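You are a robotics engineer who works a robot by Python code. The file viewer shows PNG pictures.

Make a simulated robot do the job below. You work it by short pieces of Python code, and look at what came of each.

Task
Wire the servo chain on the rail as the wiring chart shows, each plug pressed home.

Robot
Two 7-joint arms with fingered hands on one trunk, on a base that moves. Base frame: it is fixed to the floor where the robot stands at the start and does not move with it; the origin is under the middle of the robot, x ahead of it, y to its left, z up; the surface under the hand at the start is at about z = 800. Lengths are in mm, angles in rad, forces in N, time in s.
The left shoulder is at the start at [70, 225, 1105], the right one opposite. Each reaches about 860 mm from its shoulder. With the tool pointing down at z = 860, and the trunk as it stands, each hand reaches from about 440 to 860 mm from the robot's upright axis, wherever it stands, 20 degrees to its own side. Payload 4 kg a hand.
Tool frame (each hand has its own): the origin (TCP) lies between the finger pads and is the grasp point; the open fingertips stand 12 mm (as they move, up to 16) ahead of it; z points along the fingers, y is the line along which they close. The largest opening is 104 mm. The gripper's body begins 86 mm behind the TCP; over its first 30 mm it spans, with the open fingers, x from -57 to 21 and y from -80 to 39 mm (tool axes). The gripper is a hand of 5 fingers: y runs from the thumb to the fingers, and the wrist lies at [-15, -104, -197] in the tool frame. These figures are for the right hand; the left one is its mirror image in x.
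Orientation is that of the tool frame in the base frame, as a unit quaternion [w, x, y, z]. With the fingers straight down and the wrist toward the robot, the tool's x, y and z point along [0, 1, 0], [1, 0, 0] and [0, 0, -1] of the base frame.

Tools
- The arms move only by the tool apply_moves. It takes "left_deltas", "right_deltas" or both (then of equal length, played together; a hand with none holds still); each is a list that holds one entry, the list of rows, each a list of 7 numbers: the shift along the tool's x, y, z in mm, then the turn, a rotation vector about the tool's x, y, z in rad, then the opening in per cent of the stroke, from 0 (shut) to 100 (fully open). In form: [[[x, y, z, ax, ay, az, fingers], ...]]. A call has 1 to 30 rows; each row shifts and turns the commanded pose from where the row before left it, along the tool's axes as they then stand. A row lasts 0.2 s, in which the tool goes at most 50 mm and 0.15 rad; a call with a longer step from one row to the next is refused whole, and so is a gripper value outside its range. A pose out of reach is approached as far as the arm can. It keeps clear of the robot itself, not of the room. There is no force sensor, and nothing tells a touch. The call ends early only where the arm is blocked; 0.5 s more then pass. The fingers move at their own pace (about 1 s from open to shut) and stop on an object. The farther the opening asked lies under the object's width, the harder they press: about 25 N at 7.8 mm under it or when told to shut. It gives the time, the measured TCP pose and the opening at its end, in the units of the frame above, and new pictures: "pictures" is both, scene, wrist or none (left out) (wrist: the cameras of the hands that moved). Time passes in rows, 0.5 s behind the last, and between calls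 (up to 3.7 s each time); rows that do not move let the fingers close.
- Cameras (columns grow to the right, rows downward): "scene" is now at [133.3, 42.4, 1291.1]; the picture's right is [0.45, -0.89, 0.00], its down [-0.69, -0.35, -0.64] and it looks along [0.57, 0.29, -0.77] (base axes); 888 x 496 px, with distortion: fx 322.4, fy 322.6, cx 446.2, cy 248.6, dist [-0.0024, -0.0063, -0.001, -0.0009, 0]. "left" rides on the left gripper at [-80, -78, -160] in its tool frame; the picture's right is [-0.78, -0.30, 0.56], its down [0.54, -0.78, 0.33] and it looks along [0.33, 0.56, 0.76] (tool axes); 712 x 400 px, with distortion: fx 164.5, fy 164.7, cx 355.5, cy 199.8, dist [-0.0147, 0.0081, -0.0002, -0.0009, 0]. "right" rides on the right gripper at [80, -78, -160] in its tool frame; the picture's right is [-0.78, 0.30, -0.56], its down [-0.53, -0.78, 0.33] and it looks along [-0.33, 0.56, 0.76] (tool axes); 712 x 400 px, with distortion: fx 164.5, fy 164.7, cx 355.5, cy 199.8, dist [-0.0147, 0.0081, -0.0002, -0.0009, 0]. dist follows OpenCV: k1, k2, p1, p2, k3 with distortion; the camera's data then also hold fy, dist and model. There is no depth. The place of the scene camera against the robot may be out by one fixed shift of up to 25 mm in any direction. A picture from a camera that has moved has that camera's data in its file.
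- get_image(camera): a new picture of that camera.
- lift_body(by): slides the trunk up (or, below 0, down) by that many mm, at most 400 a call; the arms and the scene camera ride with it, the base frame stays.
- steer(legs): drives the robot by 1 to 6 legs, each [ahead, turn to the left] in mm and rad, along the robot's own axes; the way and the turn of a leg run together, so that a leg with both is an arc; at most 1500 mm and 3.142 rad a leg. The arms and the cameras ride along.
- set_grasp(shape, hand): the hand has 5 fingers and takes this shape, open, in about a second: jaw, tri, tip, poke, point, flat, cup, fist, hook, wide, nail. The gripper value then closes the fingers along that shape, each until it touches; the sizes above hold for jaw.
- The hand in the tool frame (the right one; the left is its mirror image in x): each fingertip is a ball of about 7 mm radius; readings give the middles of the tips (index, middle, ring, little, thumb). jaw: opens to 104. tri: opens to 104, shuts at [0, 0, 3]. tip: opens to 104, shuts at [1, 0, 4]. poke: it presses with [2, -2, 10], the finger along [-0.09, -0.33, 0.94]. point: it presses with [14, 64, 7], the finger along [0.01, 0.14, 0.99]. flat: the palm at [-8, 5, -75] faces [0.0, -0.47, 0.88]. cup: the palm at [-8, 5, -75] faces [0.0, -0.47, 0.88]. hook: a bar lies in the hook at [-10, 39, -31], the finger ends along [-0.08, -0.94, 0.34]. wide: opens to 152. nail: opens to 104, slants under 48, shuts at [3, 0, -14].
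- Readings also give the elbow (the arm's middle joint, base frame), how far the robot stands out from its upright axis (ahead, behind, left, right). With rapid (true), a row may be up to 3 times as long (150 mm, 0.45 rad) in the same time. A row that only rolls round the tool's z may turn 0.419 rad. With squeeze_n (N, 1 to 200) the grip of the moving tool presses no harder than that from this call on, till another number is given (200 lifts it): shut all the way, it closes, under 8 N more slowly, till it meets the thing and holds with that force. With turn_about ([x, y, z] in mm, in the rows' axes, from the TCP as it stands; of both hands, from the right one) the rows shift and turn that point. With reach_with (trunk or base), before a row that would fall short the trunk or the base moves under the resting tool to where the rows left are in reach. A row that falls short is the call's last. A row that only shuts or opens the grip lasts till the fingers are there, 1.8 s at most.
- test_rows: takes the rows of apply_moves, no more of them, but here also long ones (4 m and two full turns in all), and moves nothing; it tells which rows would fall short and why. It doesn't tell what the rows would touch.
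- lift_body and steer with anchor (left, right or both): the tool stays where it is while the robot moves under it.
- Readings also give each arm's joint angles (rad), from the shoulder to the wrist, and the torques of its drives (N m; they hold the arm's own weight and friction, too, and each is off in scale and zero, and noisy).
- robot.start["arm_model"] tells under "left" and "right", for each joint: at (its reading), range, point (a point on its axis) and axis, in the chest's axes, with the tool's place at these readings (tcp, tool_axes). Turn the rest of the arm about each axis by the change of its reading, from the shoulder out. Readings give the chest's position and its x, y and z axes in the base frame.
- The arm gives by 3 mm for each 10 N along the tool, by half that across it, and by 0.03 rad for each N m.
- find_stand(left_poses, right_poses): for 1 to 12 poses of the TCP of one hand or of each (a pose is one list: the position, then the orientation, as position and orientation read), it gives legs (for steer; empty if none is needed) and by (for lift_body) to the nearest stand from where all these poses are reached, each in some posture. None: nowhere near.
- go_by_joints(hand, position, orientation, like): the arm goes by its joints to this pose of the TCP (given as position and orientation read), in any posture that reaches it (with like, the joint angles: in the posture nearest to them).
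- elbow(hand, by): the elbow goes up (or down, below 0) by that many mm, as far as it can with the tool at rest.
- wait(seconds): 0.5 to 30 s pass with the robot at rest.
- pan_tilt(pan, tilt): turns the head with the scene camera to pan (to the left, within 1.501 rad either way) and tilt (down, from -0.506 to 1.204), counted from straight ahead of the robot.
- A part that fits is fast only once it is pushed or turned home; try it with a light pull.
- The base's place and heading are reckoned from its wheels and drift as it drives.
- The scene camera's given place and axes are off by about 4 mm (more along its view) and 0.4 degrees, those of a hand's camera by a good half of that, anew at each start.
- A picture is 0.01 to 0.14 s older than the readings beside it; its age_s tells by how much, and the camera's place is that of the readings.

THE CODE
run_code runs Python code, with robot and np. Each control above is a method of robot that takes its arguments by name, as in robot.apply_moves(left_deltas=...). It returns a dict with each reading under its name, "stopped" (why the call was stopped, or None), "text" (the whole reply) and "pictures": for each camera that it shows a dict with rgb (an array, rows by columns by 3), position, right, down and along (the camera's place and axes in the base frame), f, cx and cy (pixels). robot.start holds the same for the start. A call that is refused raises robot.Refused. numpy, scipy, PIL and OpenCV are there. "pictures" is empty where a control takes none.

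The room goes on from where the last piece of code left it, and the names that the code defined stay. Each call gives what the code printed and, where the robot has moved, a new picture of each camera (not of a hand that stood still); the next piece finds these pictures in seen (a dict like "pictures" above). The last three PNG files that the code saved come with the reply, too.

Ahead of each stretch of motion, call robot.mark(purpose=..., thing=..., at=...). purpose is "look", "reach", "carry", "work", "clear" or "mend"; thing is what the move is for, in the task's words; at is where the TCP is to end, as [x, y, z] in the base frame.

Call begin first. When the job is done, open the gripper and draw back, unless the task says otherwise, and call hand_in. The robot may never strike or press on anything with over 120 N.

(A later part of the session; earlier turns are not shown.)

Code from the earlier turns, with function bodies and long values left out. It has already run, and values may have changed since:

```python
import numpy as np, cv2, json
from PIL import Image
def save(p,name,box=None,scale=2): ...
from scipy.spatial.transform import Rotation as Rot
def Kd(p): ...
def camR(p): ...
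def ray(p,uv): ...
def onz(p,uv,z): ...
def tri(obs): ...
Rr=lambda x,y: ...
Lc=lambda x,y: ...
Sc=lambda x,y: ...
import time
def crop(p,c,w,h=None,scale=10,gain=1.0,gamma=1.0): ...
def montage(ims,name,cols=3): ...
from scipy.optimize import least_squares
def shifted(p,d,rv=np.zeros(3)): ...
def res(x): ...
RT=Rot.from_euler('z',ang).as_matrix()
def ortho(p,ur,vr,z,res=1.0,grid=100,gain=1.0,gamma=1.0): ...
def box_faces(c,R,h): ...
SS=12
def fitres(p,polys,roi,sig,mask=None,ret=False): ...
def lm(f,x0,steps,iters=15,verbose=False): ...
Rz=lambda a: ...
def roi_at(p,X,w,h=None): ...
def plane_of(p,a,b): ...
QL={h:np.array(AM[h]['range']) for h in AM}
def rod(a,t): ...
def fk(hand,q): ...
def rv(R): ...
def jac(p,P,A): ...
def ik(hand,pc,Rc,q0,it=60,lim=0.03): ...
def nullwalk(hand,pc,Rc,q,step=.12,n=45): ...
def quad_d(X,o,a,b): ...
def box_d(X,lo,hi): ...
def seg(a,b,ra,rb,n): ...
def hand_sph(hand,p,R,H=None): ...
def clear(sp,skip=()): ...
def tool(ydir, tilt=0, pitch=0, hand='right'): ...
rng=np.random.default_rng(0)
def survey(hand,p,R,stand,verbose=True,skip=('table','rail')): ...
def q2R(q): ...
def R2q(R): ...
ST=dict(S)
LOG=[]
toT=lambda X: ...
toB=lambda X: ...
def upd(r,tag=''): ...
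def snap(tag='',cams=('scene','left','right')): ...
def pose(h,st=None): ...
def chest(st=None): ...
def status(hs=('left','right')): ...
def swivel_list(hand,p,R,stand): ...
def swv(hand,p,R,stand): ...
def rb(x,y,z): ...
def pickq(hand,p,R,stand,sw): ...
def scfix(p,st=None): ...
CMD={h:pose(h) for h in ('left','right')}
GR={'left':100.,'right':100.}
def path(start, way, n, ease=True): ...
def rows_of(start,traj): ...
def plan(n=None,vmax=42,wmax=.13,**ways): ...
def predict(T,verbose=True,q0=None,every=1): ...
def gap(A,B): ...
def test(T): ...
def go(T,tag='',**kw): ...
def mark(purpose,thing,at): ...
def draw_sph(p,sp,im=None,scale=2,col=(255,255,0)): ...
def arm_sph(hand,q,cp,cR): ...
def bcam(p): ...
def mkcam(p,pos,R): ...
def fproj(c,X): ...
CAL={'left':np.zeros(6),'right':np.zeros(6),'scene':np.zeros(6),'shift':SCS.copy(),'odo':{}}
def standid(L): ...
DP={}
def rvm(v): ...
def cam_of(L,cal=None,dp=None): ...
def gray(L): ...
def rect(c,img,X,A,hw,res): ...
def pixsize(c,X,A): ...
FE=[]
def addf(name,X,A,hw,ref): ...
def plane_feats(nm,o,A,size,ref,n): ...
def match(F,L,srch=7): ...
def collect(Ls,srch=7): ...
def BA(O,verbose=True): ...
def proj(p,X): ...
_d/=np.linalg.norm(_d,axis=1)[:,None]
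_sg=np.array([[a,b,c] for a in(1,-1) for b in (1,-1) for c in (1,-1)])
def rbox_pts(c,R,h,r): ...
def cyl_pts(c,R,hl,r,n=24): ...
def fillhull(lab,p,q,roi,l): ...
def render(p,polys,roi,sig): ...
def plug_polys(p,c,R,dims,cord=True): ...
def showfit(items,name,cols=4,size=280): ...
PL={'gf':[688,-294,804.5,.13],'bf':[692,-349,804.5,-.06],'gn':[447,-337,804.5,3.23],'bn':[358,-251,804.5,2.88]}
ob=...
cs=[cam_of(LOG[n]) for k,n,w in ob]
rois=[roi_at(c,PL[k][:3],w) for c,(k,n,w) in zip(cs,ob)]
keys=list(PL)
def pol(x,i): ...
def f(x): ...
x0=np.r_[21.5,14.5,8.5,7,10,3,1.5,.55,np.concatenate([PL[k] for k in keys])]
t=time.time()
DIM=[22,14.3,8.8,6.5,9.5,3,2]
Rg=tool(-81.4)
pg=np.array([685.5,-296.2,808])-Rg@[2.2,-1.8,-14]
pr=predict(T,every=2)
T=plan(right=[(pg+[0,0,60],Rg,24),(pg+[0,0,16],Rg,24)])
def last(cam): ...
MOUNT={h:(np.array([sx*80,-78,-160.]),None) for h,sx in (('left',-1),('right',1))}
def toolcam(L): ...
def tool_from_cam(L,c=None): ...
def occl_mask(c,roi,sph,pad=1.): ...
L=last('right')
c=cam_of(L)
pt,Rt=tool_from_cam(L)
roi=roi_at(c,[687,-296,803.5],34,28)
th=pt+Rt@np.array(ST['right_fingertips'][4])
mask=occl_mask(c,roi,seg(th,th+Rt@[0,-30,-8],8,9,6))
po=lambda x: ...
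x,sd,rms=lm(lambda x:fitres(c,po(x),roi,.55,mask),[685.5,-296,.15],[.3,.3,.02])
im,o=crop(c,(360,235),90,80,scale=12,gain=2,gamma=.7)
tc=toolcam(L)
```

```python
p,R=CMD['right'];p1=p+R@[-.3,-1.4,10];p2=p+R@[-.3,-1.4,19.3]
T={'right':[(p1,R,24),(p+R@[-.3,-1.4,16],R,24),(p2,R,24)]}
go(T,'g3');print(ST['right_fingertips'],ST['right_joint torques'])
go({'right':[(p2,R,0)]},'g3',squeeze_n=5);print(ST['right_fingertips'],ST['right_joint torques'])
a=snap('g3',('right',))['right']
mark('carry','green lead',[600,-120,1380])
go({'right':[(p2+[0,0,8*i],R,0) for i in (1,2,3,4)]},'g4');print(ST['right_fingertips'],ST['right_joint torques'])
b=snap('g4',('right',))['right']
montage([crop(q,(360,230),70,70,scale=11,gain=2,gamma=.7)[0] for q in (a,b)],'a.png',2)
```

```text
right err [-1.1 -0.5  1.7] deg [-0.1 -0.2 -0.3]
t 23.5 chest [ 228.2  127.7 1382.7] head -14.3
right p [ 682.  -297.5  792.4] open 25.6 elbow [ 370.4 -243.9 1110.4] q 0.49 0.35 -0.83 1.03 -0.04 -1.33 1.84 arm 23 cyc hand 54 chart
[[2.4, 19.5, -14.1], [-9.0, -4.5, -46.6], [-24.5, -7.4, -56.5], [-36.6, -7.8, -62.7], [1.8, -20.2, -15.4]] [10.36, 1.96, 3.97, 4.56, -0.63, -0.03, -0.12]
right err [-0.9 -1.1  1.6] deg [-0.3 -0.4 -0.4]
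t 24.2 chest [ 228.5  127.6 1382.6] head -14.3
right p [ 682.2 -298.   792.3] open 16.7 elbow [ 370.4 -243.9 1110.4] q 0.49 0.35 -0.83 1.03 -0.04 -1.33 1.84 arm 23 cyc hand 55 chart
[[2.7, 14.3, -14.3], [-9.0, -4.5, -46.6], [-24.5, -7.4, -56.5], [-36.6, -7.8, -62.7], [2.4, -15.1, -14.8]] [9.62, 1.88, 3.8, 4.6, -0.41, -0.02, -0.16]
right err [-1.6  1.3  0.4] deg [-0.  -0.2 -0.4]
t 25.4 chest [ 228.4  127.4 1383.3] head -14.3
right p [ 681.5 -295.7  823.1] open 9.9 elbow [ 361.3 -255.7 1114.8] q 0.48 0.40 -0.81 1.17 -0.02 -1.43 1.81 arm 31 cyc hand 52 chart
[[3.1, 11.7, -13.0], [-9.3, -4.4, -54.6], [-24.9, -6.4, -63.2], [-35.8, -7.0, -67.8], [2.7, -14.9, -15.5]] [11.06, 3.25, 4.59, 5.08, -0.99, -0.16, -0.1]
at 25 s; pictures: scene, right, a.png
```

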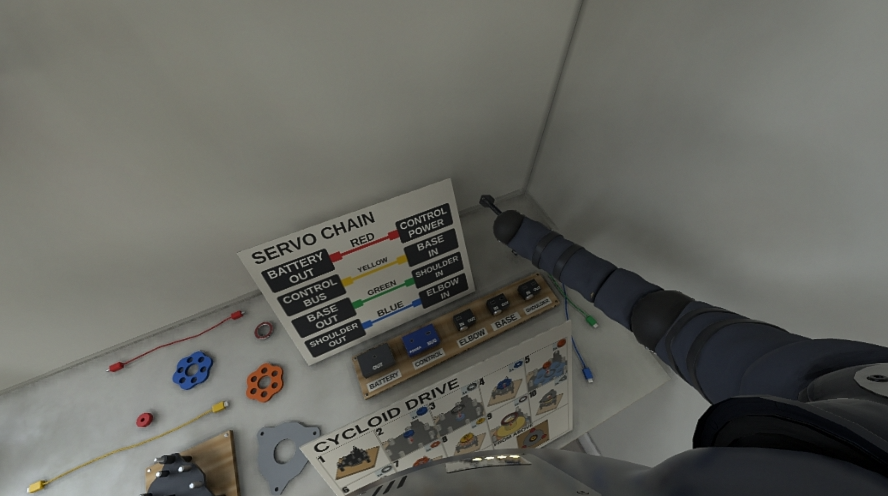

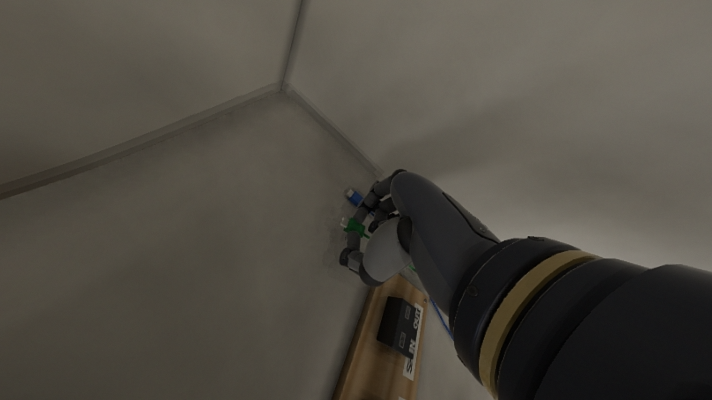

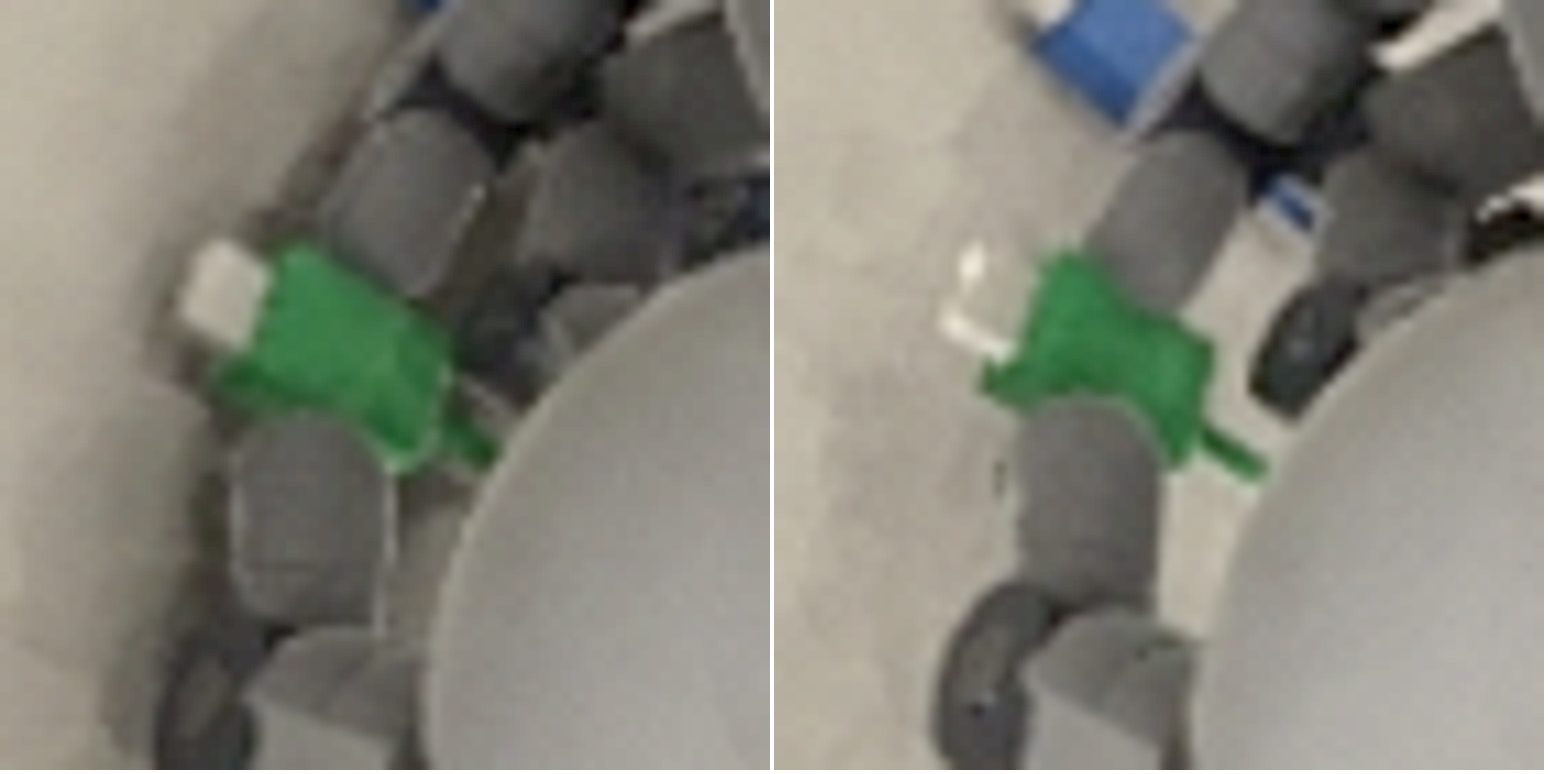

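```python
Lt=lambda yd,ti=0,pi=0:tool(yd,ti,pi,'left')
wr=[([650,-301,890],tool(-81,3),0),([590,-305,975],tool(-75,15),0),([570,-280,1070],tool(-60,30),0),([590,-200,1190],tool(-40,48),0),([600,-140,1290],tool(-30,55),0)]
wl=[([690,250,1250],Lt(-15,15),70),([640,0,1120],Lt(-30,25),45)]
T=plan(right=wr,left=wl);pr=predict(T,every=2);test(T);
```

```text
r 0 [ 677. -298.  837.] ok elb [ 352. -267. 1116.] arm 37 cyc hand 55 chart 0.46 0.44 -0.80 1.26 -0.01 -1.47 1.80
r 2 [ 646. -301.  896.] ok elb [ 309. -304. 1126.] arm 55 cyc hand 84 rwall 0.37 0.59 -0.74 1.61 0.04 -1.60 1.81
r 4 [ 599. -305.  957.] ok elb [ 237. -350. 1158.] arm 30 rwall hand 80 rwall 0.18 0.83 -0.64 2.00 0.09 -1.56 1.89
r 6 [ 578. -299. 1016.] ok elb [ 189. -387. 1214.] arm -7 rwall hand 81 rwall 0.01 1.06 -0.50 2.24 0.17 -1.38 1.96
r 8 [ 570. -279. 1073.] ok elb [ 164. -416. 1290.] arm -36 rwall hand 90 rwall -0.18 1.31 -0.34 2.40 0.22 -1.13 2.11
r 10 [ 578. -244. 1130.] ok elb [ 180. -433. 1388.] arm -53 rwall hand 113 rwall -0.32 1.62 -0.20 2.48 0.21 -0.84 2.38
r 12 [ 590. -201. 1188.] FAIL elb [ 191. -429. 1442.] arm -49 rwall hand 136 rwall -0.19 1.78 -0.25 2.50 0.15 -0.58 2.57
r 14 [ 597. -163. 1251.] FAIL elb [ 204. -415. 1502.] arm -35 rwall hand 147 rwall -0.17 1.96 -0.11 2.50 0.23 -0.39 2.72
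r 16 [ 600. -140. 1290.] FAIL elb [ 208. -397. 1541.] arm -17 rwall hand 154 rwall -0.13 2.08 -0.04 2.50 0.18 -0.29 2.91
l 0 [ 735.  441. 1411.] ok elb [ 443.  643. 1426.] arm 207 bwall hand 106 bwall 0.15 1.66 0.55 1.94 1.68 -1.58 0.42
l 2 [ 723.  395. 1366.] ok elb [ 448.  644. 1400.] arm 215 bwall hand 117 bwall 0.12 1.59 0.51 2.10 1.63 -1.52 0.58
l 4 [ 711.  342. 1318.] ok elb [ 450.  643. 1397.] arm 224 bwall hand 130 bwall 0.04 1.59 0.44 2.26 1.57 -1.36 0.77
l 6 [ 698.  286. 1275.] ok elb [ 456.  636. 1443.] arm 233 bwall hand 142 bwall -0.11 1.74 0.36 2.38 1.47 -1.06 1.02
l 8 [ 685.  228. 1236.] ok elb [ 493.  601. 1505.] arm 240 bwall hand 154 bwall -0.39 1.98 0.42 2.45 1.26 -0.77 1.37
l 10 [ 673.  168. 1200.] ok elb [ 555.  549. 1522.] arm 243 bwall hand 161 chart -0.71 2.18 0.59 2.45 0.96 -0.67 1.73
l 12 [ 660.  105. 1166.] ok elb [ 612.  492. 1503.] arm 223 bwall hand 141 chart -1.00 2.36 0.77 2.39 0.72 -0.70 1.99
l 14 [ 648.   40. 1136.] FAIL elb [ 648.  428. 1489.] arm 187 bwall hand 123 chart -1.14 2.56 0.83 2.29 0.57 -0.67 2.18
l 16 [ 640.    0. 1120.] FAIL elb [ 648.  428. 1489.] arm 187 bwall hand 117 chart -1.14 2.56 0.83 2.27 0.54 -0.57 2.18
hand-hand [695, 659, 618, 589, 556, 524, 494, 461, 424, 390, 354, 320, 288, 242, 204, 162, 141]
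['left hand would fall short: row 16, 17 (row 16: joint 1, 2 at its end (1 is at the shoulder); short by 31.0 mm and 0.035 rad; another posture of the arm reaches the last pose; with reach_with the robot looks for a place from which the rows are in reach)', 'right hand would fall short: row 13, 14, 15, 16 (row 13: joint 4 at its end (1 is at the shoulder); short by 14.0 mm and 0.035 rad; the last pose is in reach with the trunk moved by -100.0 mm; with reach_with the robot looks for a place from which the rows are in reach)']
at 25 s; pictures: scene
```

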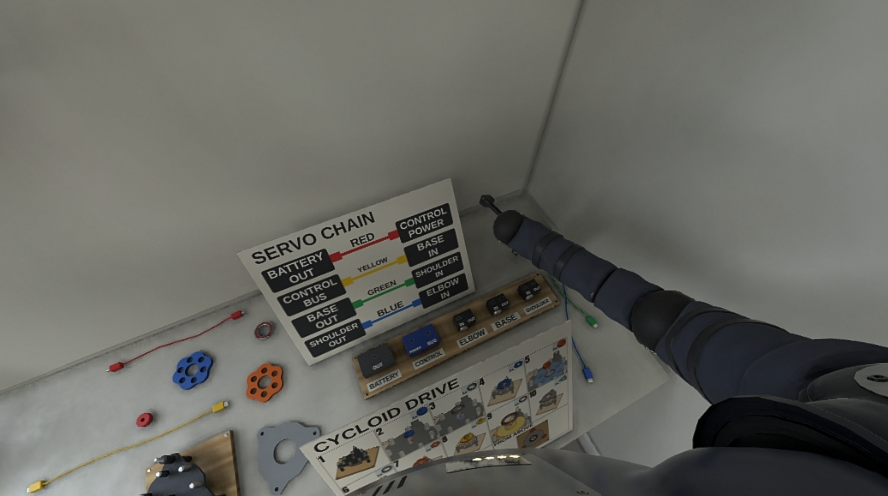

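```python
def evalpath(h,way,q0=None,start=None,n=None):
    cp,cR=chest();q=np.array(ST[h+'_joint angles'] if q0 is None else q0);st=start or (*CMD[h],GR[h])
    tr=path(st,way,n or 16,False);mc=(1e9,'');mm=9;sphs=[]
    for p,R,g in tr:
        q,ok=ik(h,(p-cp)@cR,cR.T@R,q,lim=.01,it=15)
        if not ok: return -99,'fail',0,q,None
        sp=arm_sph(h,q,cp,cR);hs=hand_sph(h,p,R);mc=min(mc,clear(sp),clear(hs,('table','rail')));mm=min(mm,np.minimum(q-QL[h][:,0],QL[h][:,1]-q).min());sphs.append(np.r_[sp[6:],hs])
    return mc[0],mc[1],mm,q,sphs
res_=[]
for k in range(150):
    yd=rng.uniform(-60,40);ti=rng.uniform(0,60);pi=rng.uniform(0,50);e=np.array([rng.uniform(690,760),rng.uniform(-40,60),1290])
    y1=rng.uniform(-80,-30);t1=rng.uniform(0,30);p1_=rng.uniform(0,20);u1=rng.uniform(660,720)
    way=[([u1,-308,900],tool((y1-81)/2,t1/2,p1_/2),0),([u1,-300,1030],tool(y1,t1,p1_),0),([e[0],-170,1190],tool((y1+yd)/2,(t1+ti)/2,(p1_+pi)/2),0),(e,tool(yd,ti,pi),0)]
    c,nm,mm,q,_=evalpath('right',way)
    res_.append((min(c,35)+60*min(mm,.35),c,nm,mm,(yd,ti,pi,*e,y1,t1,p1_,u1),q,way))
res_.sort(key=lambda x:-x[0])
for r_ in res_[:10]: print('%.0f %s %.2f'%r_[1:4],np.round(r_[4]),np.round(r_[5],1))
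```

```text
32 rwall 0.36 [  -2.   28.    3.  730.  -12. 1290.  -66.    6.   13.  718.] [ 1.   0.4 -0.6  2.   0.9 -1.6  1. ]
37 rwall 0.26 [ -56.   50.   34.  746.    4. 1290.  -62.   11.   15.  718.] [ 0.8  0.2 -1.1  2.2 -0.6 -1.7  1.7]
30 rwall 0.30 [   0.   30.   28.  746.    0. 1290.  -67.    7.   13.  710.] [ 0.9  0.6 -0.8  2.2  0.6 -1.1  1. ]
43 cyc 0.21 [ -42.   50.   30.  738.    9. 1290.  -74.    9.   15.  709.] [ 0.8  0.3 -1.   2.3 -0.3 -1.5  1.7]
36 rwall 0.21 [ -29.   39.   17.  724.  -24. 1290.  -69.    5.    8.  683.] [ 0.8  0.4 -0.7  2.3  0.3 -1.6  1.4]
45 cyc 0.20 [ -54.   50.   36.  750.  -12. 1290.  -80.   15.    8.  687.] [ 0.8  0.3 -1.1  2.2 -0.5 -1.6  1.7]
34 rwall 0.20 [   1.   15.    4.  721.   51. 1290.  -77.   16.   15.  705.] [ 1.1  0.2 -0.8  2.   0.7 -1.8  1. ]
34 rwall 0.20 [ -46.   59.   34.  738.   28. 1290.  -74.   21.    4.  697.] [ 0.7  0.3 -1.   2.3 -0.5 -1.4  1.8]
26 rwall 0.32 [  25.   12.    9.  747.   40. 1290.  -72.   11.   10.  694.] [ 1.2  0.3 -0.8  1.8  1.  -1.5  0.6]
41 cyc 0.17 [ -36.   47.   37.  723.   42. 1290.  -78.   13.   20.  691.] [ 0.8  0.3 -1.1  2.3 -0.4 -1.5  1.6]
at 25 s; pictures: none, as the robot has not moved
```

```python
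wr=[([700,-308,900],tool(-74,3,5),0),([700,-300,1030],tool(-66,8,12),0),([725,-175,1200],tool(-35,20,14),0),([715,20,1340],tool(0,30,15),0)]
print(evalpath('right',wr)[:4])
T=plan(right=wr,vmax=36);pr=predict(T,every=2);r=test(T)
if evalpath('right',wr)[0]>25 and 'every row is in reach' in r['text']:
    go(T,'g5');print(ST['right_fingertips'])
    pp=snap('g5')
```

```text
(np.float64(22.95734581985505), 'rwall', np.float64(0.2861661226266161), array([ 1.1,  0.4, -0.7,  2.1,  0.8, -1.5,  1.1]))
r 0 [ 687. -300.  835.] ok elb [ 360. -264. 1117.] arm 37 cyc hand 52 chart 0.48 0.42 -0.81 1.22 -0.02 -1.44 1.79
r 2 [ 700. -308.  892.] ok elb [ 351. -289. 1130.] arm 59 cyc hand 55 chart 0.49 0.51 -0.82 1.41 -0.03 -1.50 1.73
r 4 [ 700. -306.  958.] ok elb [ 338. -314. 1144.] arm 66 rwall hand 79 chart 0.50 0.60 -0.81 1.65 -0.03 -1.58 1.68
r 6 [ 700. -301. 1022.] ok elb [ 332. -333. 1159.] arm 47 rwall hand 87 rwall 0.52 0.68 -0.79 1.84 -0.02 -1.66 1.62
r 8 [ 704. -283. 1079.] ok elb [ 326. -353. 1178.] arm 27 rwall hand 98 rwall 0.55 0.75 -0.74 2.00 0.08 -1.62 1.53
r 10 [ 715. -242. 1133.] ok elb [ 338. -357. 1190.] arm 23 rwall hand 131 rwall 0.62 0.76 -0.72 2.11 0.19 -1.60 1.43
r 12 [ 724. -194. 1182.] ok elb [ 360. -354. 1198.] arm 26 rwall hand 131 bwall 0.70 0.72 -0.70 2.19 0.30 -1.58 1.35
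r 14 [ 725. -148. 1226.] ok elb [ 383. -349. 1208.] arm 31 rwall hand 128 bwall 0.78 0.68 -0.67 2.23 0.45 -1.56 1.27
r 16 [ 724.  -98. 1267.] ok elb [ 413. -337. 1219.] arm 43 rwall hand 126 bwall 0.88 0.61 -0.65 2.23 0.60 -1.56 1.20
r 18 [ 722.  -44. 1304.] ok elb [ 447. -317. 1232.] arm 63 rwall hand 127 bwall 0.97 0.51 -0.65 2.20 0.73 -1.55 1.14
r 20 [ 717.    8. 1334.] ok elb [ 476. -292. 1243.] arm 88 rwall hand 131 bwall 1.05 0.41 -0.65 2.15 0.82 -1.53 1.09
r 21 [ 715.   20. 1340.] ok elb [ 483. -286. 1246.] arm 94 rwall hand 132 bwall 1.06 0.39 -0.66 2.14 0.84 -1.52 1.08
['every row is in reach']
at 25 s; pictures: scene
```

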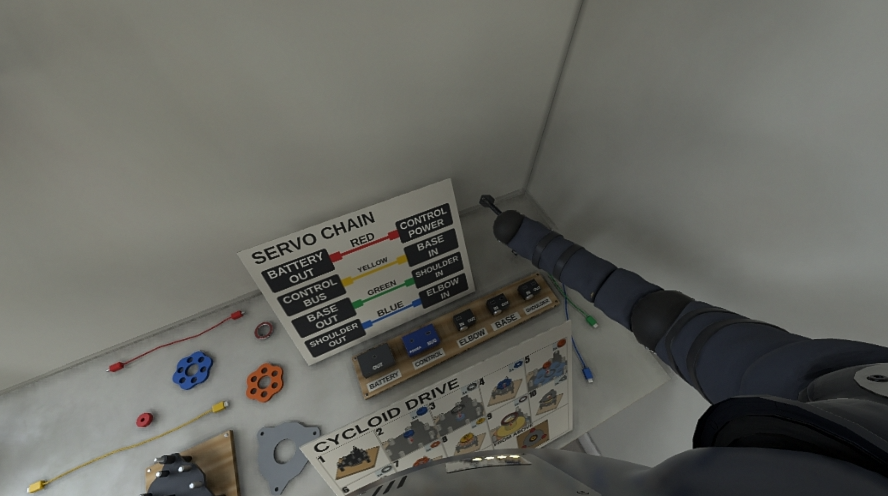

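```python
wr=[([704,-306,900],tool(-74,3,5),0),([706,-297,1030],tool(-66,8,12),0),([725,-180,1215],tool(-35,20,14),0),([712,20,1345],tool(0,30,15),0)]
ev=evalpath('right',wr);print(ev[:4])
T=plan(right=wr,vmax=36)
if ev[0]>20:
    go(T,'g5');print(ST['right_fingertips'])
    pp=snap('g5')
```

```text
(np.float64(22.98179830487277), 'rwall', np.float64(0.2892513609338092), array([ 1.1,  0.4, -0.6,  2.1,  0.8, -1.5,  1.1]))
right err [ 1.5  1.7 -0.6] deg [-0.1  0.1  0.1]
t 30.3 chest [ 226.8  127.8 1383.3] head -14.3
right p [ 713.5   21.7 1344.4] open 10.4 elbow [ 483.9 -284.4 1251.7] q 1.08 0.39 -0.66 2.14 0.85 -1.52 1.09 arm 93 rwall hand 134 bwall
[[4.4, 10.7, -13.4], [-9.4, -3.2, -56.7], [-24.4, -4.8, -64.1], [-36.6, -5.8, -69.1], [1.6, -13.8, -15.2]]
at 32 s; pictures: scene, right
```

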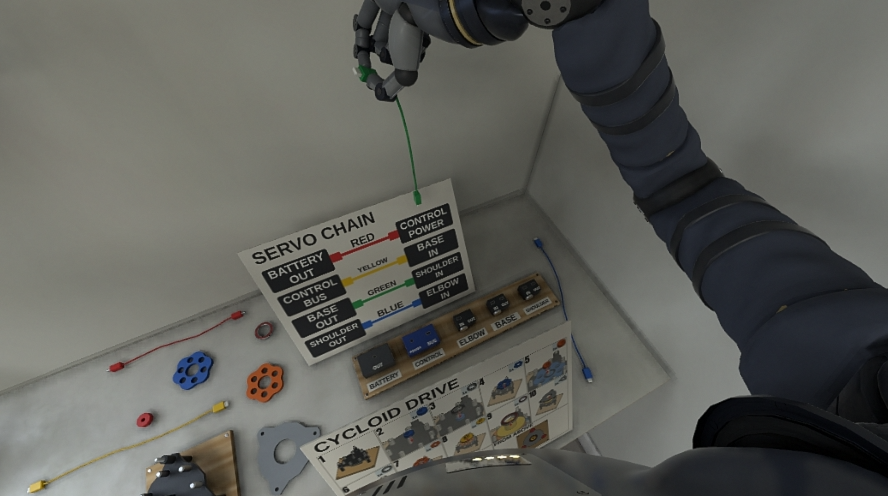

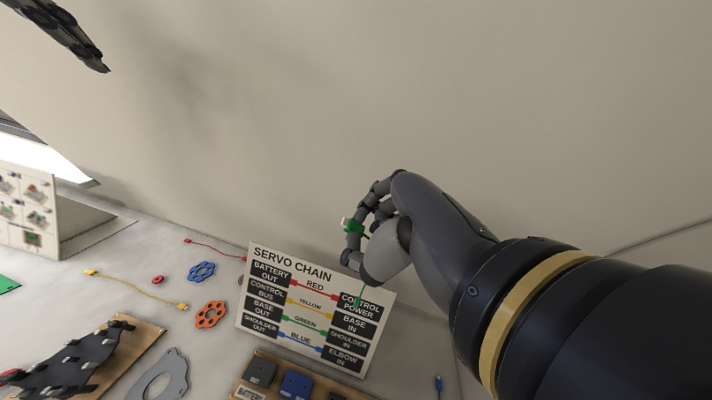

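```python
def colmask(rgb,col):
    a=rgb.astype(float);r_,g_,b_=a[...,0],a[...,1],a[...,2];s_=r_+g_+b_+20
    return {'green':(g_-np.maximum(r_,b_))/s_,'blue':(b_-np.maximum(r_,g_))/s_,'red':(r_-np.maximum(g_,b_))/s_-.08,'yellow':(np.minimum(r_,g_)-b_)/s_-.08}[col]
def blob(p,uv,col,w=12):
    x0,y0=int(uv[0]-w),int(uv[1]-w);m=np.clip(colmask(p['rgb'][y0:y0+2*w,x0:x0+2*w],col)-.03,0,None);yy,xx=np.mgrid[0:2*w,0:2*w]
    return np.array([x0+(m*xx).sum()/m.sum(),y0+(m*yy).sum()/m.sum()])
print(np.round(blob(pp['scene'],(417,198),'green'),2).tolist(),np.round(blob(seen['scene'],(417,198),'green'),2).tolist())
for i in range(3):
    q=robot.get_image(camera='scene');print(np.round(blob(q['pictures']['scene'],(417,198),'green'),2).tolist(),q.keys())
pp=snap('g5b')
montage([crop(pp['scene'],(395,130),110,170,scale=6,gain=1.7,gamma=.8)[0],crop(pp['right'],(365,265),70,110,scale=9,gain=1.3,gamma=.8)[0]],'a.png',2)
Image.fromarray(pp['left']['rgb']).resize((1424,800)).save('b.png')
```

```text
[418.49, 201.27] [416.89, 196.51]
[416.9, 196.51] dict_keys(['stopped', 'text', 'taken', 'pictures'])
[416.89, 196.53] dict_keys(['stopped', 'text', 'taken', 'pictures'])
[416.88, 196.51] dict_keys(['stopped', 'text', 'taken', 'pictures'])
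at 32 s; pictures: a.png, b.png
```

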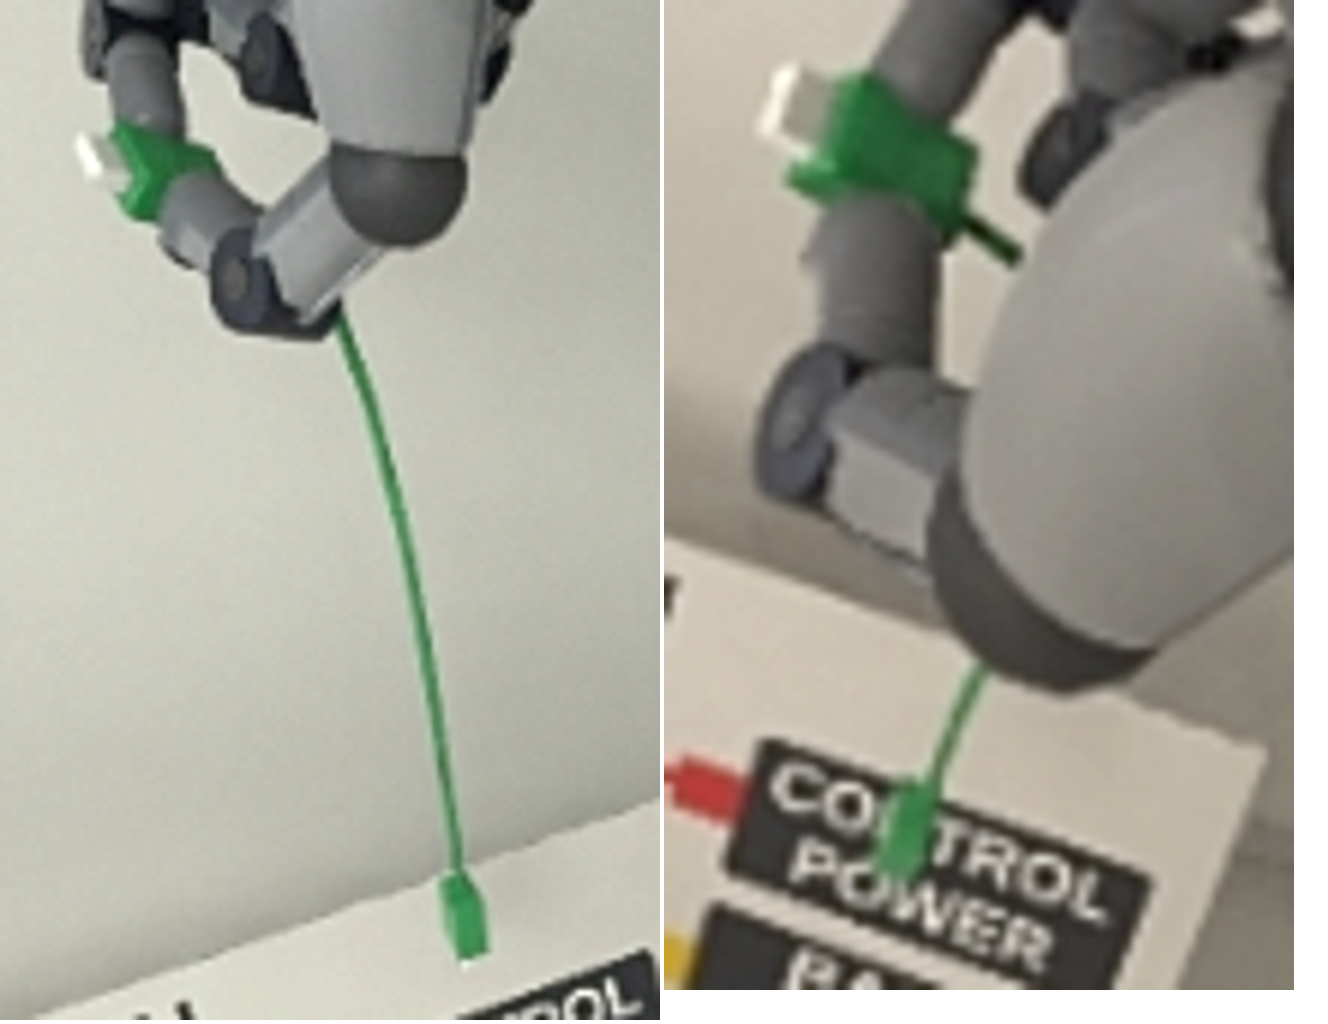

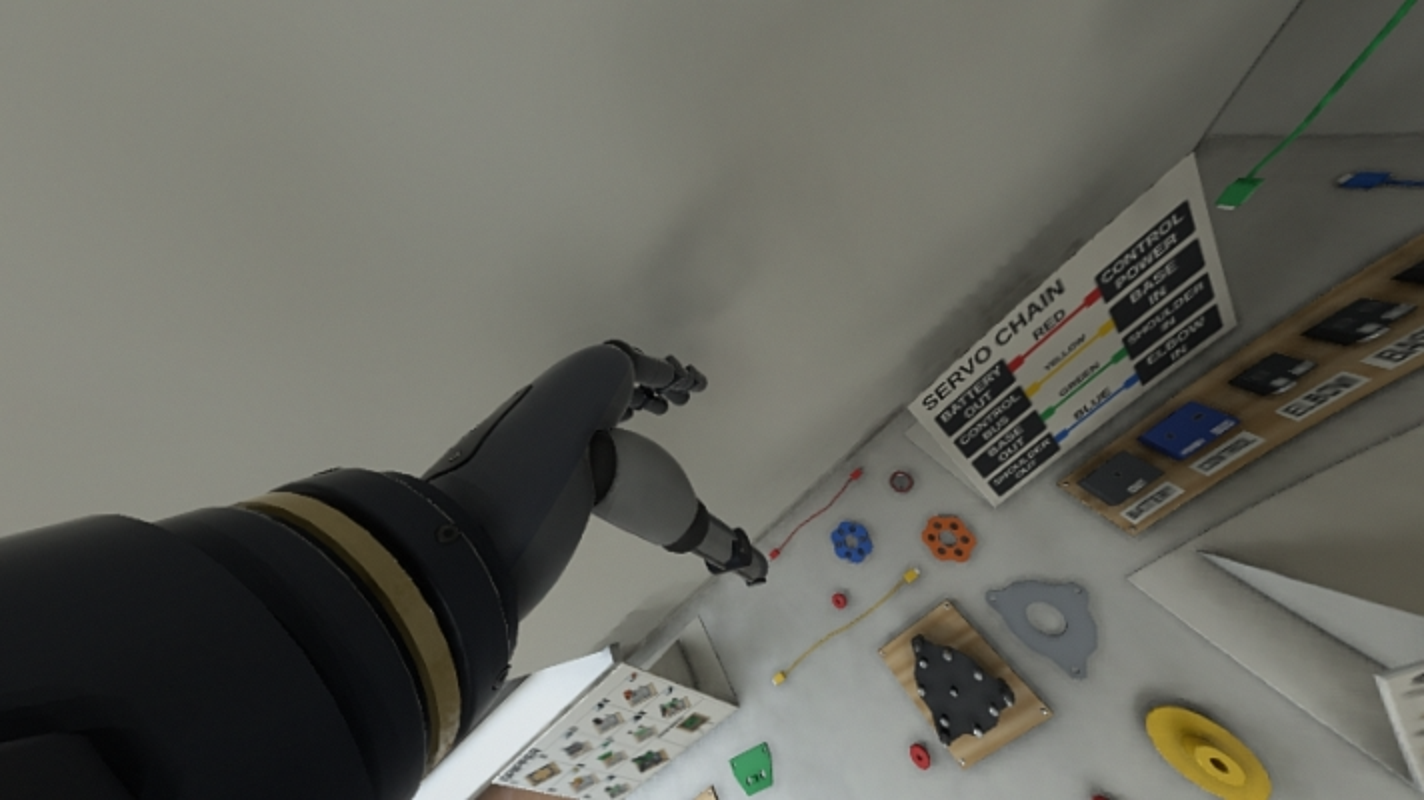

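```python
def refine(L,verbose=True):
    for srch in (5,3):
        O=collect([L],srch)
        if len(O)==0: 
            if verbose: print('refine',L['cam'],'no features')
            return cam_of(L)
        X=np.array([FE[o[1]]['X'] for o in O]);uv=np.array([o[2] for o in O]);sig=np.array([.7,.7,.7,.0015,.0015,.0015])
        def f(d):
            r=((fproj(cam_of(L,None,d),X)-uv)/.1).ravel();return np.r_[np.sign(r)*np.sqrt(4*np.log1p(r*r/4)),d/sig]
        def f0(d): return np.r_[((fproj(cam_of(L,None,d),X)-uv)/.3).ravel(),d/sig]
        d=least_squares(f0,DP.get(L['n'],np.zeros(6)),x_scale=sig,loss='soft_l1').x
        DP[L['n']]=least_squares(f,d,x_scale=sig).x
    e=fproj(cam_of(L),X)-uv
    if verbose: print('refine',L['cam'],len(O),'med %.2f'%np.median(np.abs(e)),DP[L['n']][:3],np.round(np.degrees(DP[L['n']][3:]),2).tolist())
    return cam_of(L)
YC=np.array([[.299,.587,.114],[-.169,-.331,.5],[.5,-.419,-.081]])
def fitres2(p,polys,roi,sig,mask=None,wl=1.,ret=False):
    x0,y0,w,h=roi;I=(p['rgb'][y0:y0+h,x0:x0+w].astype(float)@YC.T).reshape(-1,3)
    m=np.ones(h*w) if mask is None else mask.ravel().astype(float)
    C=render(p,polys,roi,sig);yy,xx=np.mgrid[0:h,0:w];xx=xx/w-.5;yy=yy/h-.5;out=[];mod=[]
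    for ch in range(3):
        Cc=C if ch==0 else np.array([cv2.GaussianBlur(c_,(0,0),CSIG) for c_ in C])
        bg=Cc[0];B=[bg,bg*xx,bg*yy]
        if ch>0: B.append(bg*(I[:,0].reshape(h,w)-I[:,0].mean())/100)
        A=np.stack(B+list(Cc[1:]),-1).reshape(h*w,-1);A2=A*m[:,None];nb=len(B)
        reg=np.eye(A.shape[1])*1e-3;D=np.eye(6)-1/6;reg[nb:nb+6,nb:nb+6]+=D*(.3 if ch==0 else 1.5)
        D=np.eye(3)-1/3;reg[nb+6:nb+9,nb+6:nb+9]+=D*.3
        if ch>0: reg[nb+6:nb+9,nb+6:nb+9]+=np.eye(3)*5
        co=np.linalg.solve(A2.T@A2+reg,A2.T@(I[:,ch]*m));r=(A@co-I[:,ch])*m
        if ch==0: r=wl*np.sign(r)*np.sqrt(36*np.log1p(r*r/36))
        else: r=2*np.sign(r)*np.sqrt(16*np.log1p(r*r/16))
        out.append(r);mod.append(A@co)
    if ret: return (np.stack(mod,-1)@np.linalg.inv(YC).T).reshape(h,w,3)
    return np.concatenate(out)
CSIG=.5
def plug_roi(c,X,R,dims,pad=4):
    L,W,T_,nl=dims[:4];uv=proj(c,np.r_[rbox_pts(X,R,[L/2,W/2,T_/2],1),[X+R[:,0]*(L/2+nl)],[X-R[:,0]*(L/2+3)]])
    a=np.maximum(np.floor(uv.min(0))-pad,0).astype(int);b=np.minimum(np.ceil(uv.max(0))+pad,[c['rgb'].shape[1],c['rgb'].shape[0]]).astype(int);return (a[0],a[1],b[0]-a[0],b[1]-a[1])
def showfit2(items,name,cols=4,size=300):
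    ims=[]
    for p,polys,roi,sig,mask in items:
        x0_,y0_,w,h=roi;k=max(1,size//max(w,h))
        for j,a in enumerate((p['rgb'][y0_:y0_+h,x0_:x0_+w],np.clip(fitres2(p,polys,roi,sig,mask,ret=True),0,255)*(1 if mask is None else mask[...,None]))):
            im=cv2.resize((np.clip(a/255*1.6,0,1)**.8*255).astype(np.uint8),(w*k,h*k),interpolation=cv2.INTER_CUBIC if j==0 else cv2.INTER_NEAREST)
            if j==0:
                for l,q in polys:
                    if isinstance(l,list) or l>=7 and l<10: cv2.polylines(im,[cv2.convexHull(((proj(p,q)-[x0_,y0_]+.5)*k*16).astype(np.int32))],True,(255,0,255),1,cv2.LINE_AA,4)
            ims.append(im)
    montage(ims,name,cols)
def fit_plug(cams,X0,R0,occ=None,wl=None,dims=None,name='a.png',prior=None,iters=12,polys=None):
    dims=dims or DIM;polys=polys or plug_polys;wl=wl or [0]*len(cams);X0=np.array(X0,float)
    for rep in range(2):
        rois=[plug_roi(c,X0,R0,dims) for c in cams]
        masks=[None if occ is None or occ[i] is None else occl_mask(c,rois[i],occ[i],.8) for i,c in enumerate(cams)]
        def f(x):
            X=X0+x[:3];R=R0@rvm(x[3:])
            r=[fitres2(c,polys(c,X,R,dims),rois[i],.55,masks[i],wl[i]) for i,c in enumerate(cams)]
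            if prior: r.append(prior(X,R)*8)
            return np.concatenate(r)
        x,sd,rms=lm(f,np.zeros(6),np.array([.3,.3,.3,.04,.025,.025])*(2 if rep==0 else 1),iters)
        X0=X0+x[:3];R0=R0@rvm(x[3:])
    print('plug',np.round(X0,2).tolist(),'axis',np.round(R0[:,0],3).tolist(),'width',np.round(R0[:,1],3).tolist(),'sd',np.round(sd[:3]*2,2).tolist(),np.round(np.degrees(sd[3:]*2),1).tolist(),'rms %.2f'%rms)
    if name: showfit2([(c,polys(c,X0,R0,dims),rois[i],.55,masks[i]) for i,c in enumerate(cams)],name)
    return X0,R0
def Rplug(a,wdeg):
    a=np.array(a,float);a/=np.linalg.norm(a);w=np.array([np.cos(np.radians(wdeg)),np.sin(np.radians(wdeg)),0]);w-=a*(w@a);w/=np.linalg.norm(w);return np.c_[a,w,np.cross(a,w)]
cs=[refine(last(k)) for k in ('scene','left','right')]
X,e=tri([(cs[0],(417,198)),(cs[1],(619,96)),(cs[2],(356.3,301.5))]);print(X,e)
Xp,Rp=fit_plug(cs,X,Rplug([0,-.1,-1],0))
```

```text
refine scene 63 med 0.02 [ 0.1 -0.2  0.3] [0.02, 0.02, -0.01]
refine left 39 med 0.02 [-0.1  0.4  0.6] [-0.01, 0.01, 0.02]
refine right 33 med 0.04 [ 1.7 -1.  -0.8] [-0.06, -0.0, 0.08]
[ 719.   -25.2 1127. ] [0.4 0.5 0.9]
plug [719.24, -25.28, 1127.93] axis [-0.067, 0.026, -0.997] width [0.998, -0.003, -0.067] sd [0.04, 0.05, 0.08] [0.4, 0.2, 0.2] rms 1.52
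at 32 s; pictures: a.png
```

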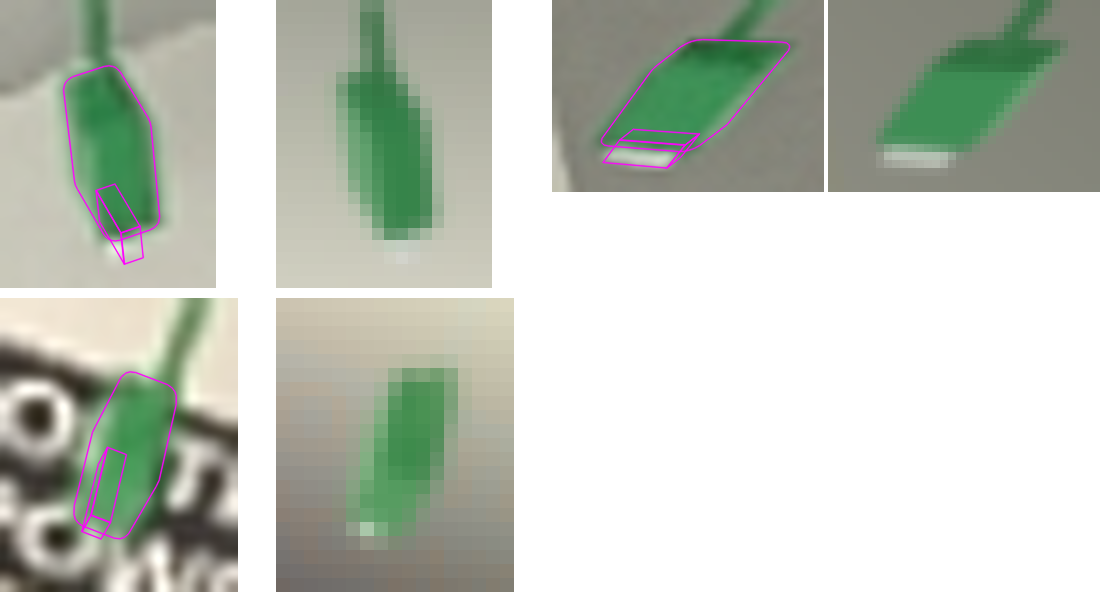

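```python
def fing_occ(L,h=None,pR=None):
    h=h or L['cam'];ft=np.array(L['st'][h+'_fingertips']);nail=L['st'][h+'_shape']=='nail'
    sp=np.r_[seg(ft[4],ft[4]+([0,-24,-6] if nail else [0,-10,-22]),8.3,9,6),seg(ft[0],ft[0]+([0,16,-14] if nail else [0,9,-18]),7,8,5)]
    if pR is not None: sp[:,:3]=pR[0]+sp[:,:3]@pR[1].T
    return sp
Ls=[L for L in LOG if L['cam']=='right' and L['tag'] in('g3','g4','g5','g5b')]
for i,L in enumerate(Ls):
    tc=toolcam(L);print(L['tag'],L['st']['right_fingertips'][0],L['st']['right_fingertips'][4])
    X,R=fit_plug([tc],[2,-1,-11],np.array([[1,0,0],[0,1,0],[0,0,1.]]),occ=[fing_occ(L)],wl=[.4],name='%s.png'%'dabc'[i],prior=lambda X,R:np.array([(X[1]+1)/1,R[0,1]/.05,R[2,1]/.1]))
```

```text
g3 [2.7, 14.3, -14.3] [2.4, -15.1, -14.8]
plug [3.96, -1.4, -14.89] axis [1.0, -0.016, -0.021] width [0.017, 0.998, 0.053] sd [0.26, 0.24, 0.43] [0.9, 0.6, 0.4] rms 1.34
g4 [3.1, 11.7, -13.0] [2.7, -14.9, -15.5]
plug [3.8, -1.56, -13.45] axis [0.998, -0.002, -0.066] width [0.005, 0.999, 0.052] sd [0.24, 0.21, 0.41] [1.0, 0.6, 0.3] rms 1.36
g5 [4.4, 10.7, -13.4] [1.6, -13.8, -15.2]
plug [4.17, -1.68, -13.17] axis [0.976, -0.064, -0.209] width [0.048, 0.995, -0.082] sd [0.18, 0.19, 0.34] [0.9, 0.4, 0.2] rms 1.70
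g5b [4.4, 10.7, -13.4] [1.6, -13.8, -15.2]
plug [3.62, -1.1, -12.11] axis [0.979, -0.056, -0.197] width [0.042, 0.996, -0.072] sd [0.17, 0.19, 0.33] [0.9, 0.4, 0.3] rms 1.62
at 32 s; pictures: a.png, b.png, c.png
```

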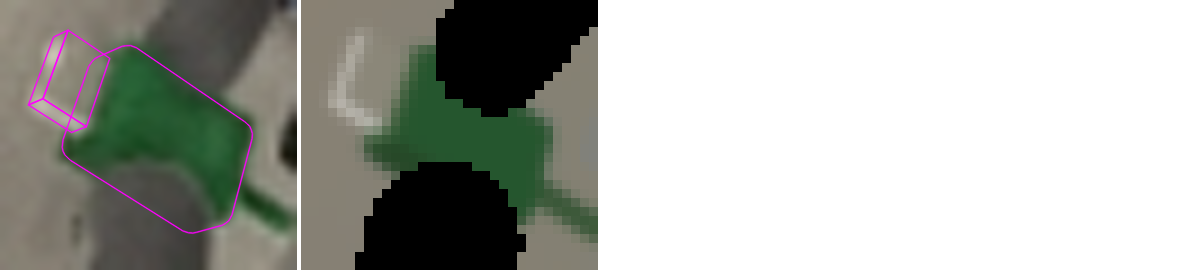

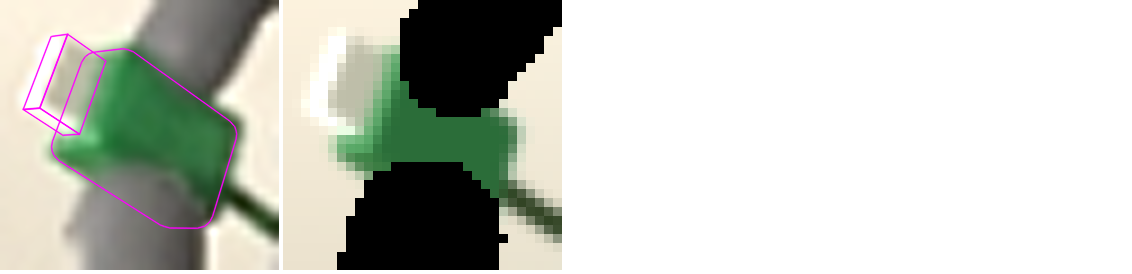

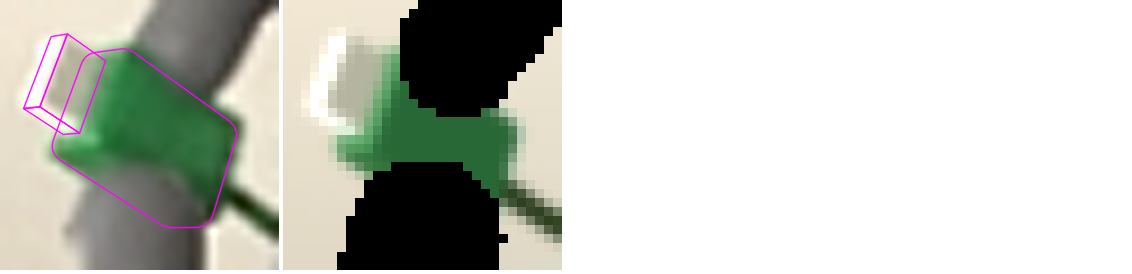

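```python
cp,cR=chest();STAND=(cp[0],cp[1],np.degrees(np.arctan2(cR[1,0],cR[0,0])),cp[2]-1105)
def grip_R(h,Rp,mode,tilt,yhint):
    # tool orientation that pinches the plug across its width or thickness, leaning by tilt
    a=Rp[:,0];y=Rp[:,1] if mode=='w' else Rp[:,2];y=y*np.sign(y@[np.cos(np.radians(yhint)),np.sin(np.radians(yhint)),0])
    return np.c_[np.cross(y,a),y,a]@rod([0,1,0],np.radians(tilt)*(1 if h=='right' else -1))
TIP={'left':np.array([-1,0,3.5]),'right':np.array([1,0,3.5])}
Rl=grip_R('left',Rp,'w',27,0);pl=Xp-Rp[:,0]*2-Rl@TIP['left'];print(pl,Rl)
pre=pl+np.array([-8,62,18])
sR=np.r_[arm_sph('right',ST['right_joint angles'],cp,cR)[6:],hand_sph('right',*pose('right'))]
for sw in (20,40,60,80,100):
    o=pickq('left',pre,Rl,STAND,sw)
    c,nm,mm,q,sp=evalpath('left',[(pl,Rl,0)],o[2],(pre,Rl,0),4)
    g=gap(sp[-1],sR) if sp else None
    e2=evalpath('left',[([720,60,1230],Lt(-45,0),0)],q,(pl,Rl,0),6)
    e3=evalpath('left',[([600,-130,980],Lt(-90,27),0),([586,-162,850],Lt(-90,27),0)],e2[3],(np.array([720,60,1230.]),Lt(-45,0),0),12)
    print(round(o[0]),o[2].round(1),'%.0f %s %.2f'%(c,nm,mm),'gap',g,'| %.0f %s %.2f'%e2[:3],'| %.0f %s %.2f'%e3[:3],e3[3].round(1))
for v,z in ((30,847),(-47,849),(-162,849)): print(v,[('%.0f %s'%clear(hand_sph('left',np.array([587,v,z]),Lt(-90,t_)),('table','rail'))) for t_ in (22,27,32)])
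```

```text
[ 719.6  -22.9 1132.6] [[-0.   1.  -0.1]
 [ 0.9 -0.  -0.4]
 [-0.4 -0.1 -0.9]]
21 [ 0.5  0.2 -0.5  2.2  0.2 -1.8  1.1] 37 cyc 0.22 gap 17.15771886762809 | 61 cyc 0.09 | 16 chart 0.09 [ 0.7 -0.3 -0.8  0.5  1.1 -1.  -0.9]
39 [ 0.6  0.4 -0.7  2.2  0.4 -1.7  1.4] 78 chart 0.29 gap 17.15771886762809 | 91 chart 0.27 | 16 chart 0.12 [ 0.7 -0.3 -1.   0.5  1.3 -1.  -0.8]
59 [ 0.9  0.6 -1.   2.2  0.6 -1.6  1.7] 78 chart 0.38 gap 17.15771886762809 | 91 chart 0.44 | 16 chart 0.15 [ 0.8 -0.3 -1.2  0.5  1.6 -0.9 -0.8]
81 [ 1.3  0.7 -1.4  2.2  0.7 -1.4  1.9] 78 chart 0.38 gap 17.15771886762809 | 91 chart 0.44 | 16 chart 0.16 [ 0.8 -0.2 -1.5  0.5  1.9 -0.8 -0.8]
101 [ 1.7  0.6 -1.9  2.2  0.8 -1.2  2.2] 78 chart 0.38 gap 17.15771886762809 | 91 chart 0.44 | 16 chart 0.17 [ 0.9 -0.2 -1.6  0.5  2.1 -0.8 -0.9]
30 ['16 chart', '12 chart', '3 chart']
-47 ['17 chart', '13 chart', '4 chart']
-162 ['24 chart', '15 chart', '4 chart']
at 32 s; pictures: none, as the robot has not moved
```

```python
def joint_path_check(h,q1,other=None,extra=None):
    cp,cR=chest();q0=np.array(ST[h+'_joint angles']);oh='left' if h=='right' else 'right'
    so=np.r_[arm_sph(oh,ST[oh+'_joint angles'],cp,cR)[6:],hand_sph(oh,*pose(oh))]
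    if extra is not None: so=np.r_[so,extra]
    m=(1e9,'');g=1e9
    for t in np.linspace(0,1,15):
        q=q0*(1-t)+q1*t;p,R,_,_=fk(h,q);sp=np.r_[arm_sph(h,q,cp,cR),hand_sph(h,cp+cR@p,cR@R)];m=min(m,clear(sp));g=min(g,gap(sp,so))
    return m,g
def gojoints(h,p,R,q,tag=''):
    r=upd(robot.go_by_joints(hand=h,position=[float(v) for v in toB(p)],orientation=R2q(RT@R),like=[float(v) for v in q]),tag)
    CMD[h]=(np.array(p,float),R);pm,Rm=pose(h);print('err',pm-p,np.degrees(rv(Rm@R.T)));status((h,));return r
Rl=grip_R('left',Rp,'w',25,0);pl=Xp-Rp[:,0]*2-Rl@TIP['left'];pre=pl+np.array([-3,75,12])
o=pickq('left',pre,Rl,STAND,60);ck=joint_path_check('left',o[2],extra=seg(Xp,[712,15,1340],8,8,10));print(o,ck)
A=hand_sph('left',pl,Rl);D=np.linalg.norm(A[:,None,:3]-sR[None,:,:3],axis=2)-A[:,None,3]-sR[None,:,3];i,j=np.unravel_index(D.argmin(),D.shape);print(D.min(),A[i],sR[j])
if ck[0][0]>25 and ck[1]>10:
    mark('reach','green lead, hanging plug',pl)
    upd(robot.set_grasp(shape='tip',hand='left'));GR['left']=100
    gojoints('left',pre,Rl,o[2],'g6');print(ST['left_fingertips'])
```

```text
(np.float64(58.396022842857576), (np.float64(201.39850375388778), 'cyc'), array([ 0.9,  0.6, -1. ,  2.2,  0.6, -1.6,  1.6])) ((np.float64(51.54525395533801), 'bwall'), np.float64(19.444314888048858))
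20.221800130164922 [ 648.2  -31.8 1325.1   22. ] [ 658.8   -3.3 1374.7   16. ]
err [ 0.5 -0.8 -0.2] [ 0.1 -0.1  0.2]
t 36.7 chest [ 226.8  127.6 1382.8] head -14.3
left p [ 717.1   51.1 1144.5] open 97.5 elbow [ 609.9  430.1 1201.4] q 0.85 0.56 -0.98 2.18 0.54 -1.62 1.58 arm 194 cyc hand 88 chart
[[0.2, 57.9, 2.1], [9.6, -4.2, -47.2], [25.2, -6.9, -54.4], [36.6, -7.9, -62.2], [-0.1, -59.7, 2.4]]
at 37 s; pictures: scene, left
```

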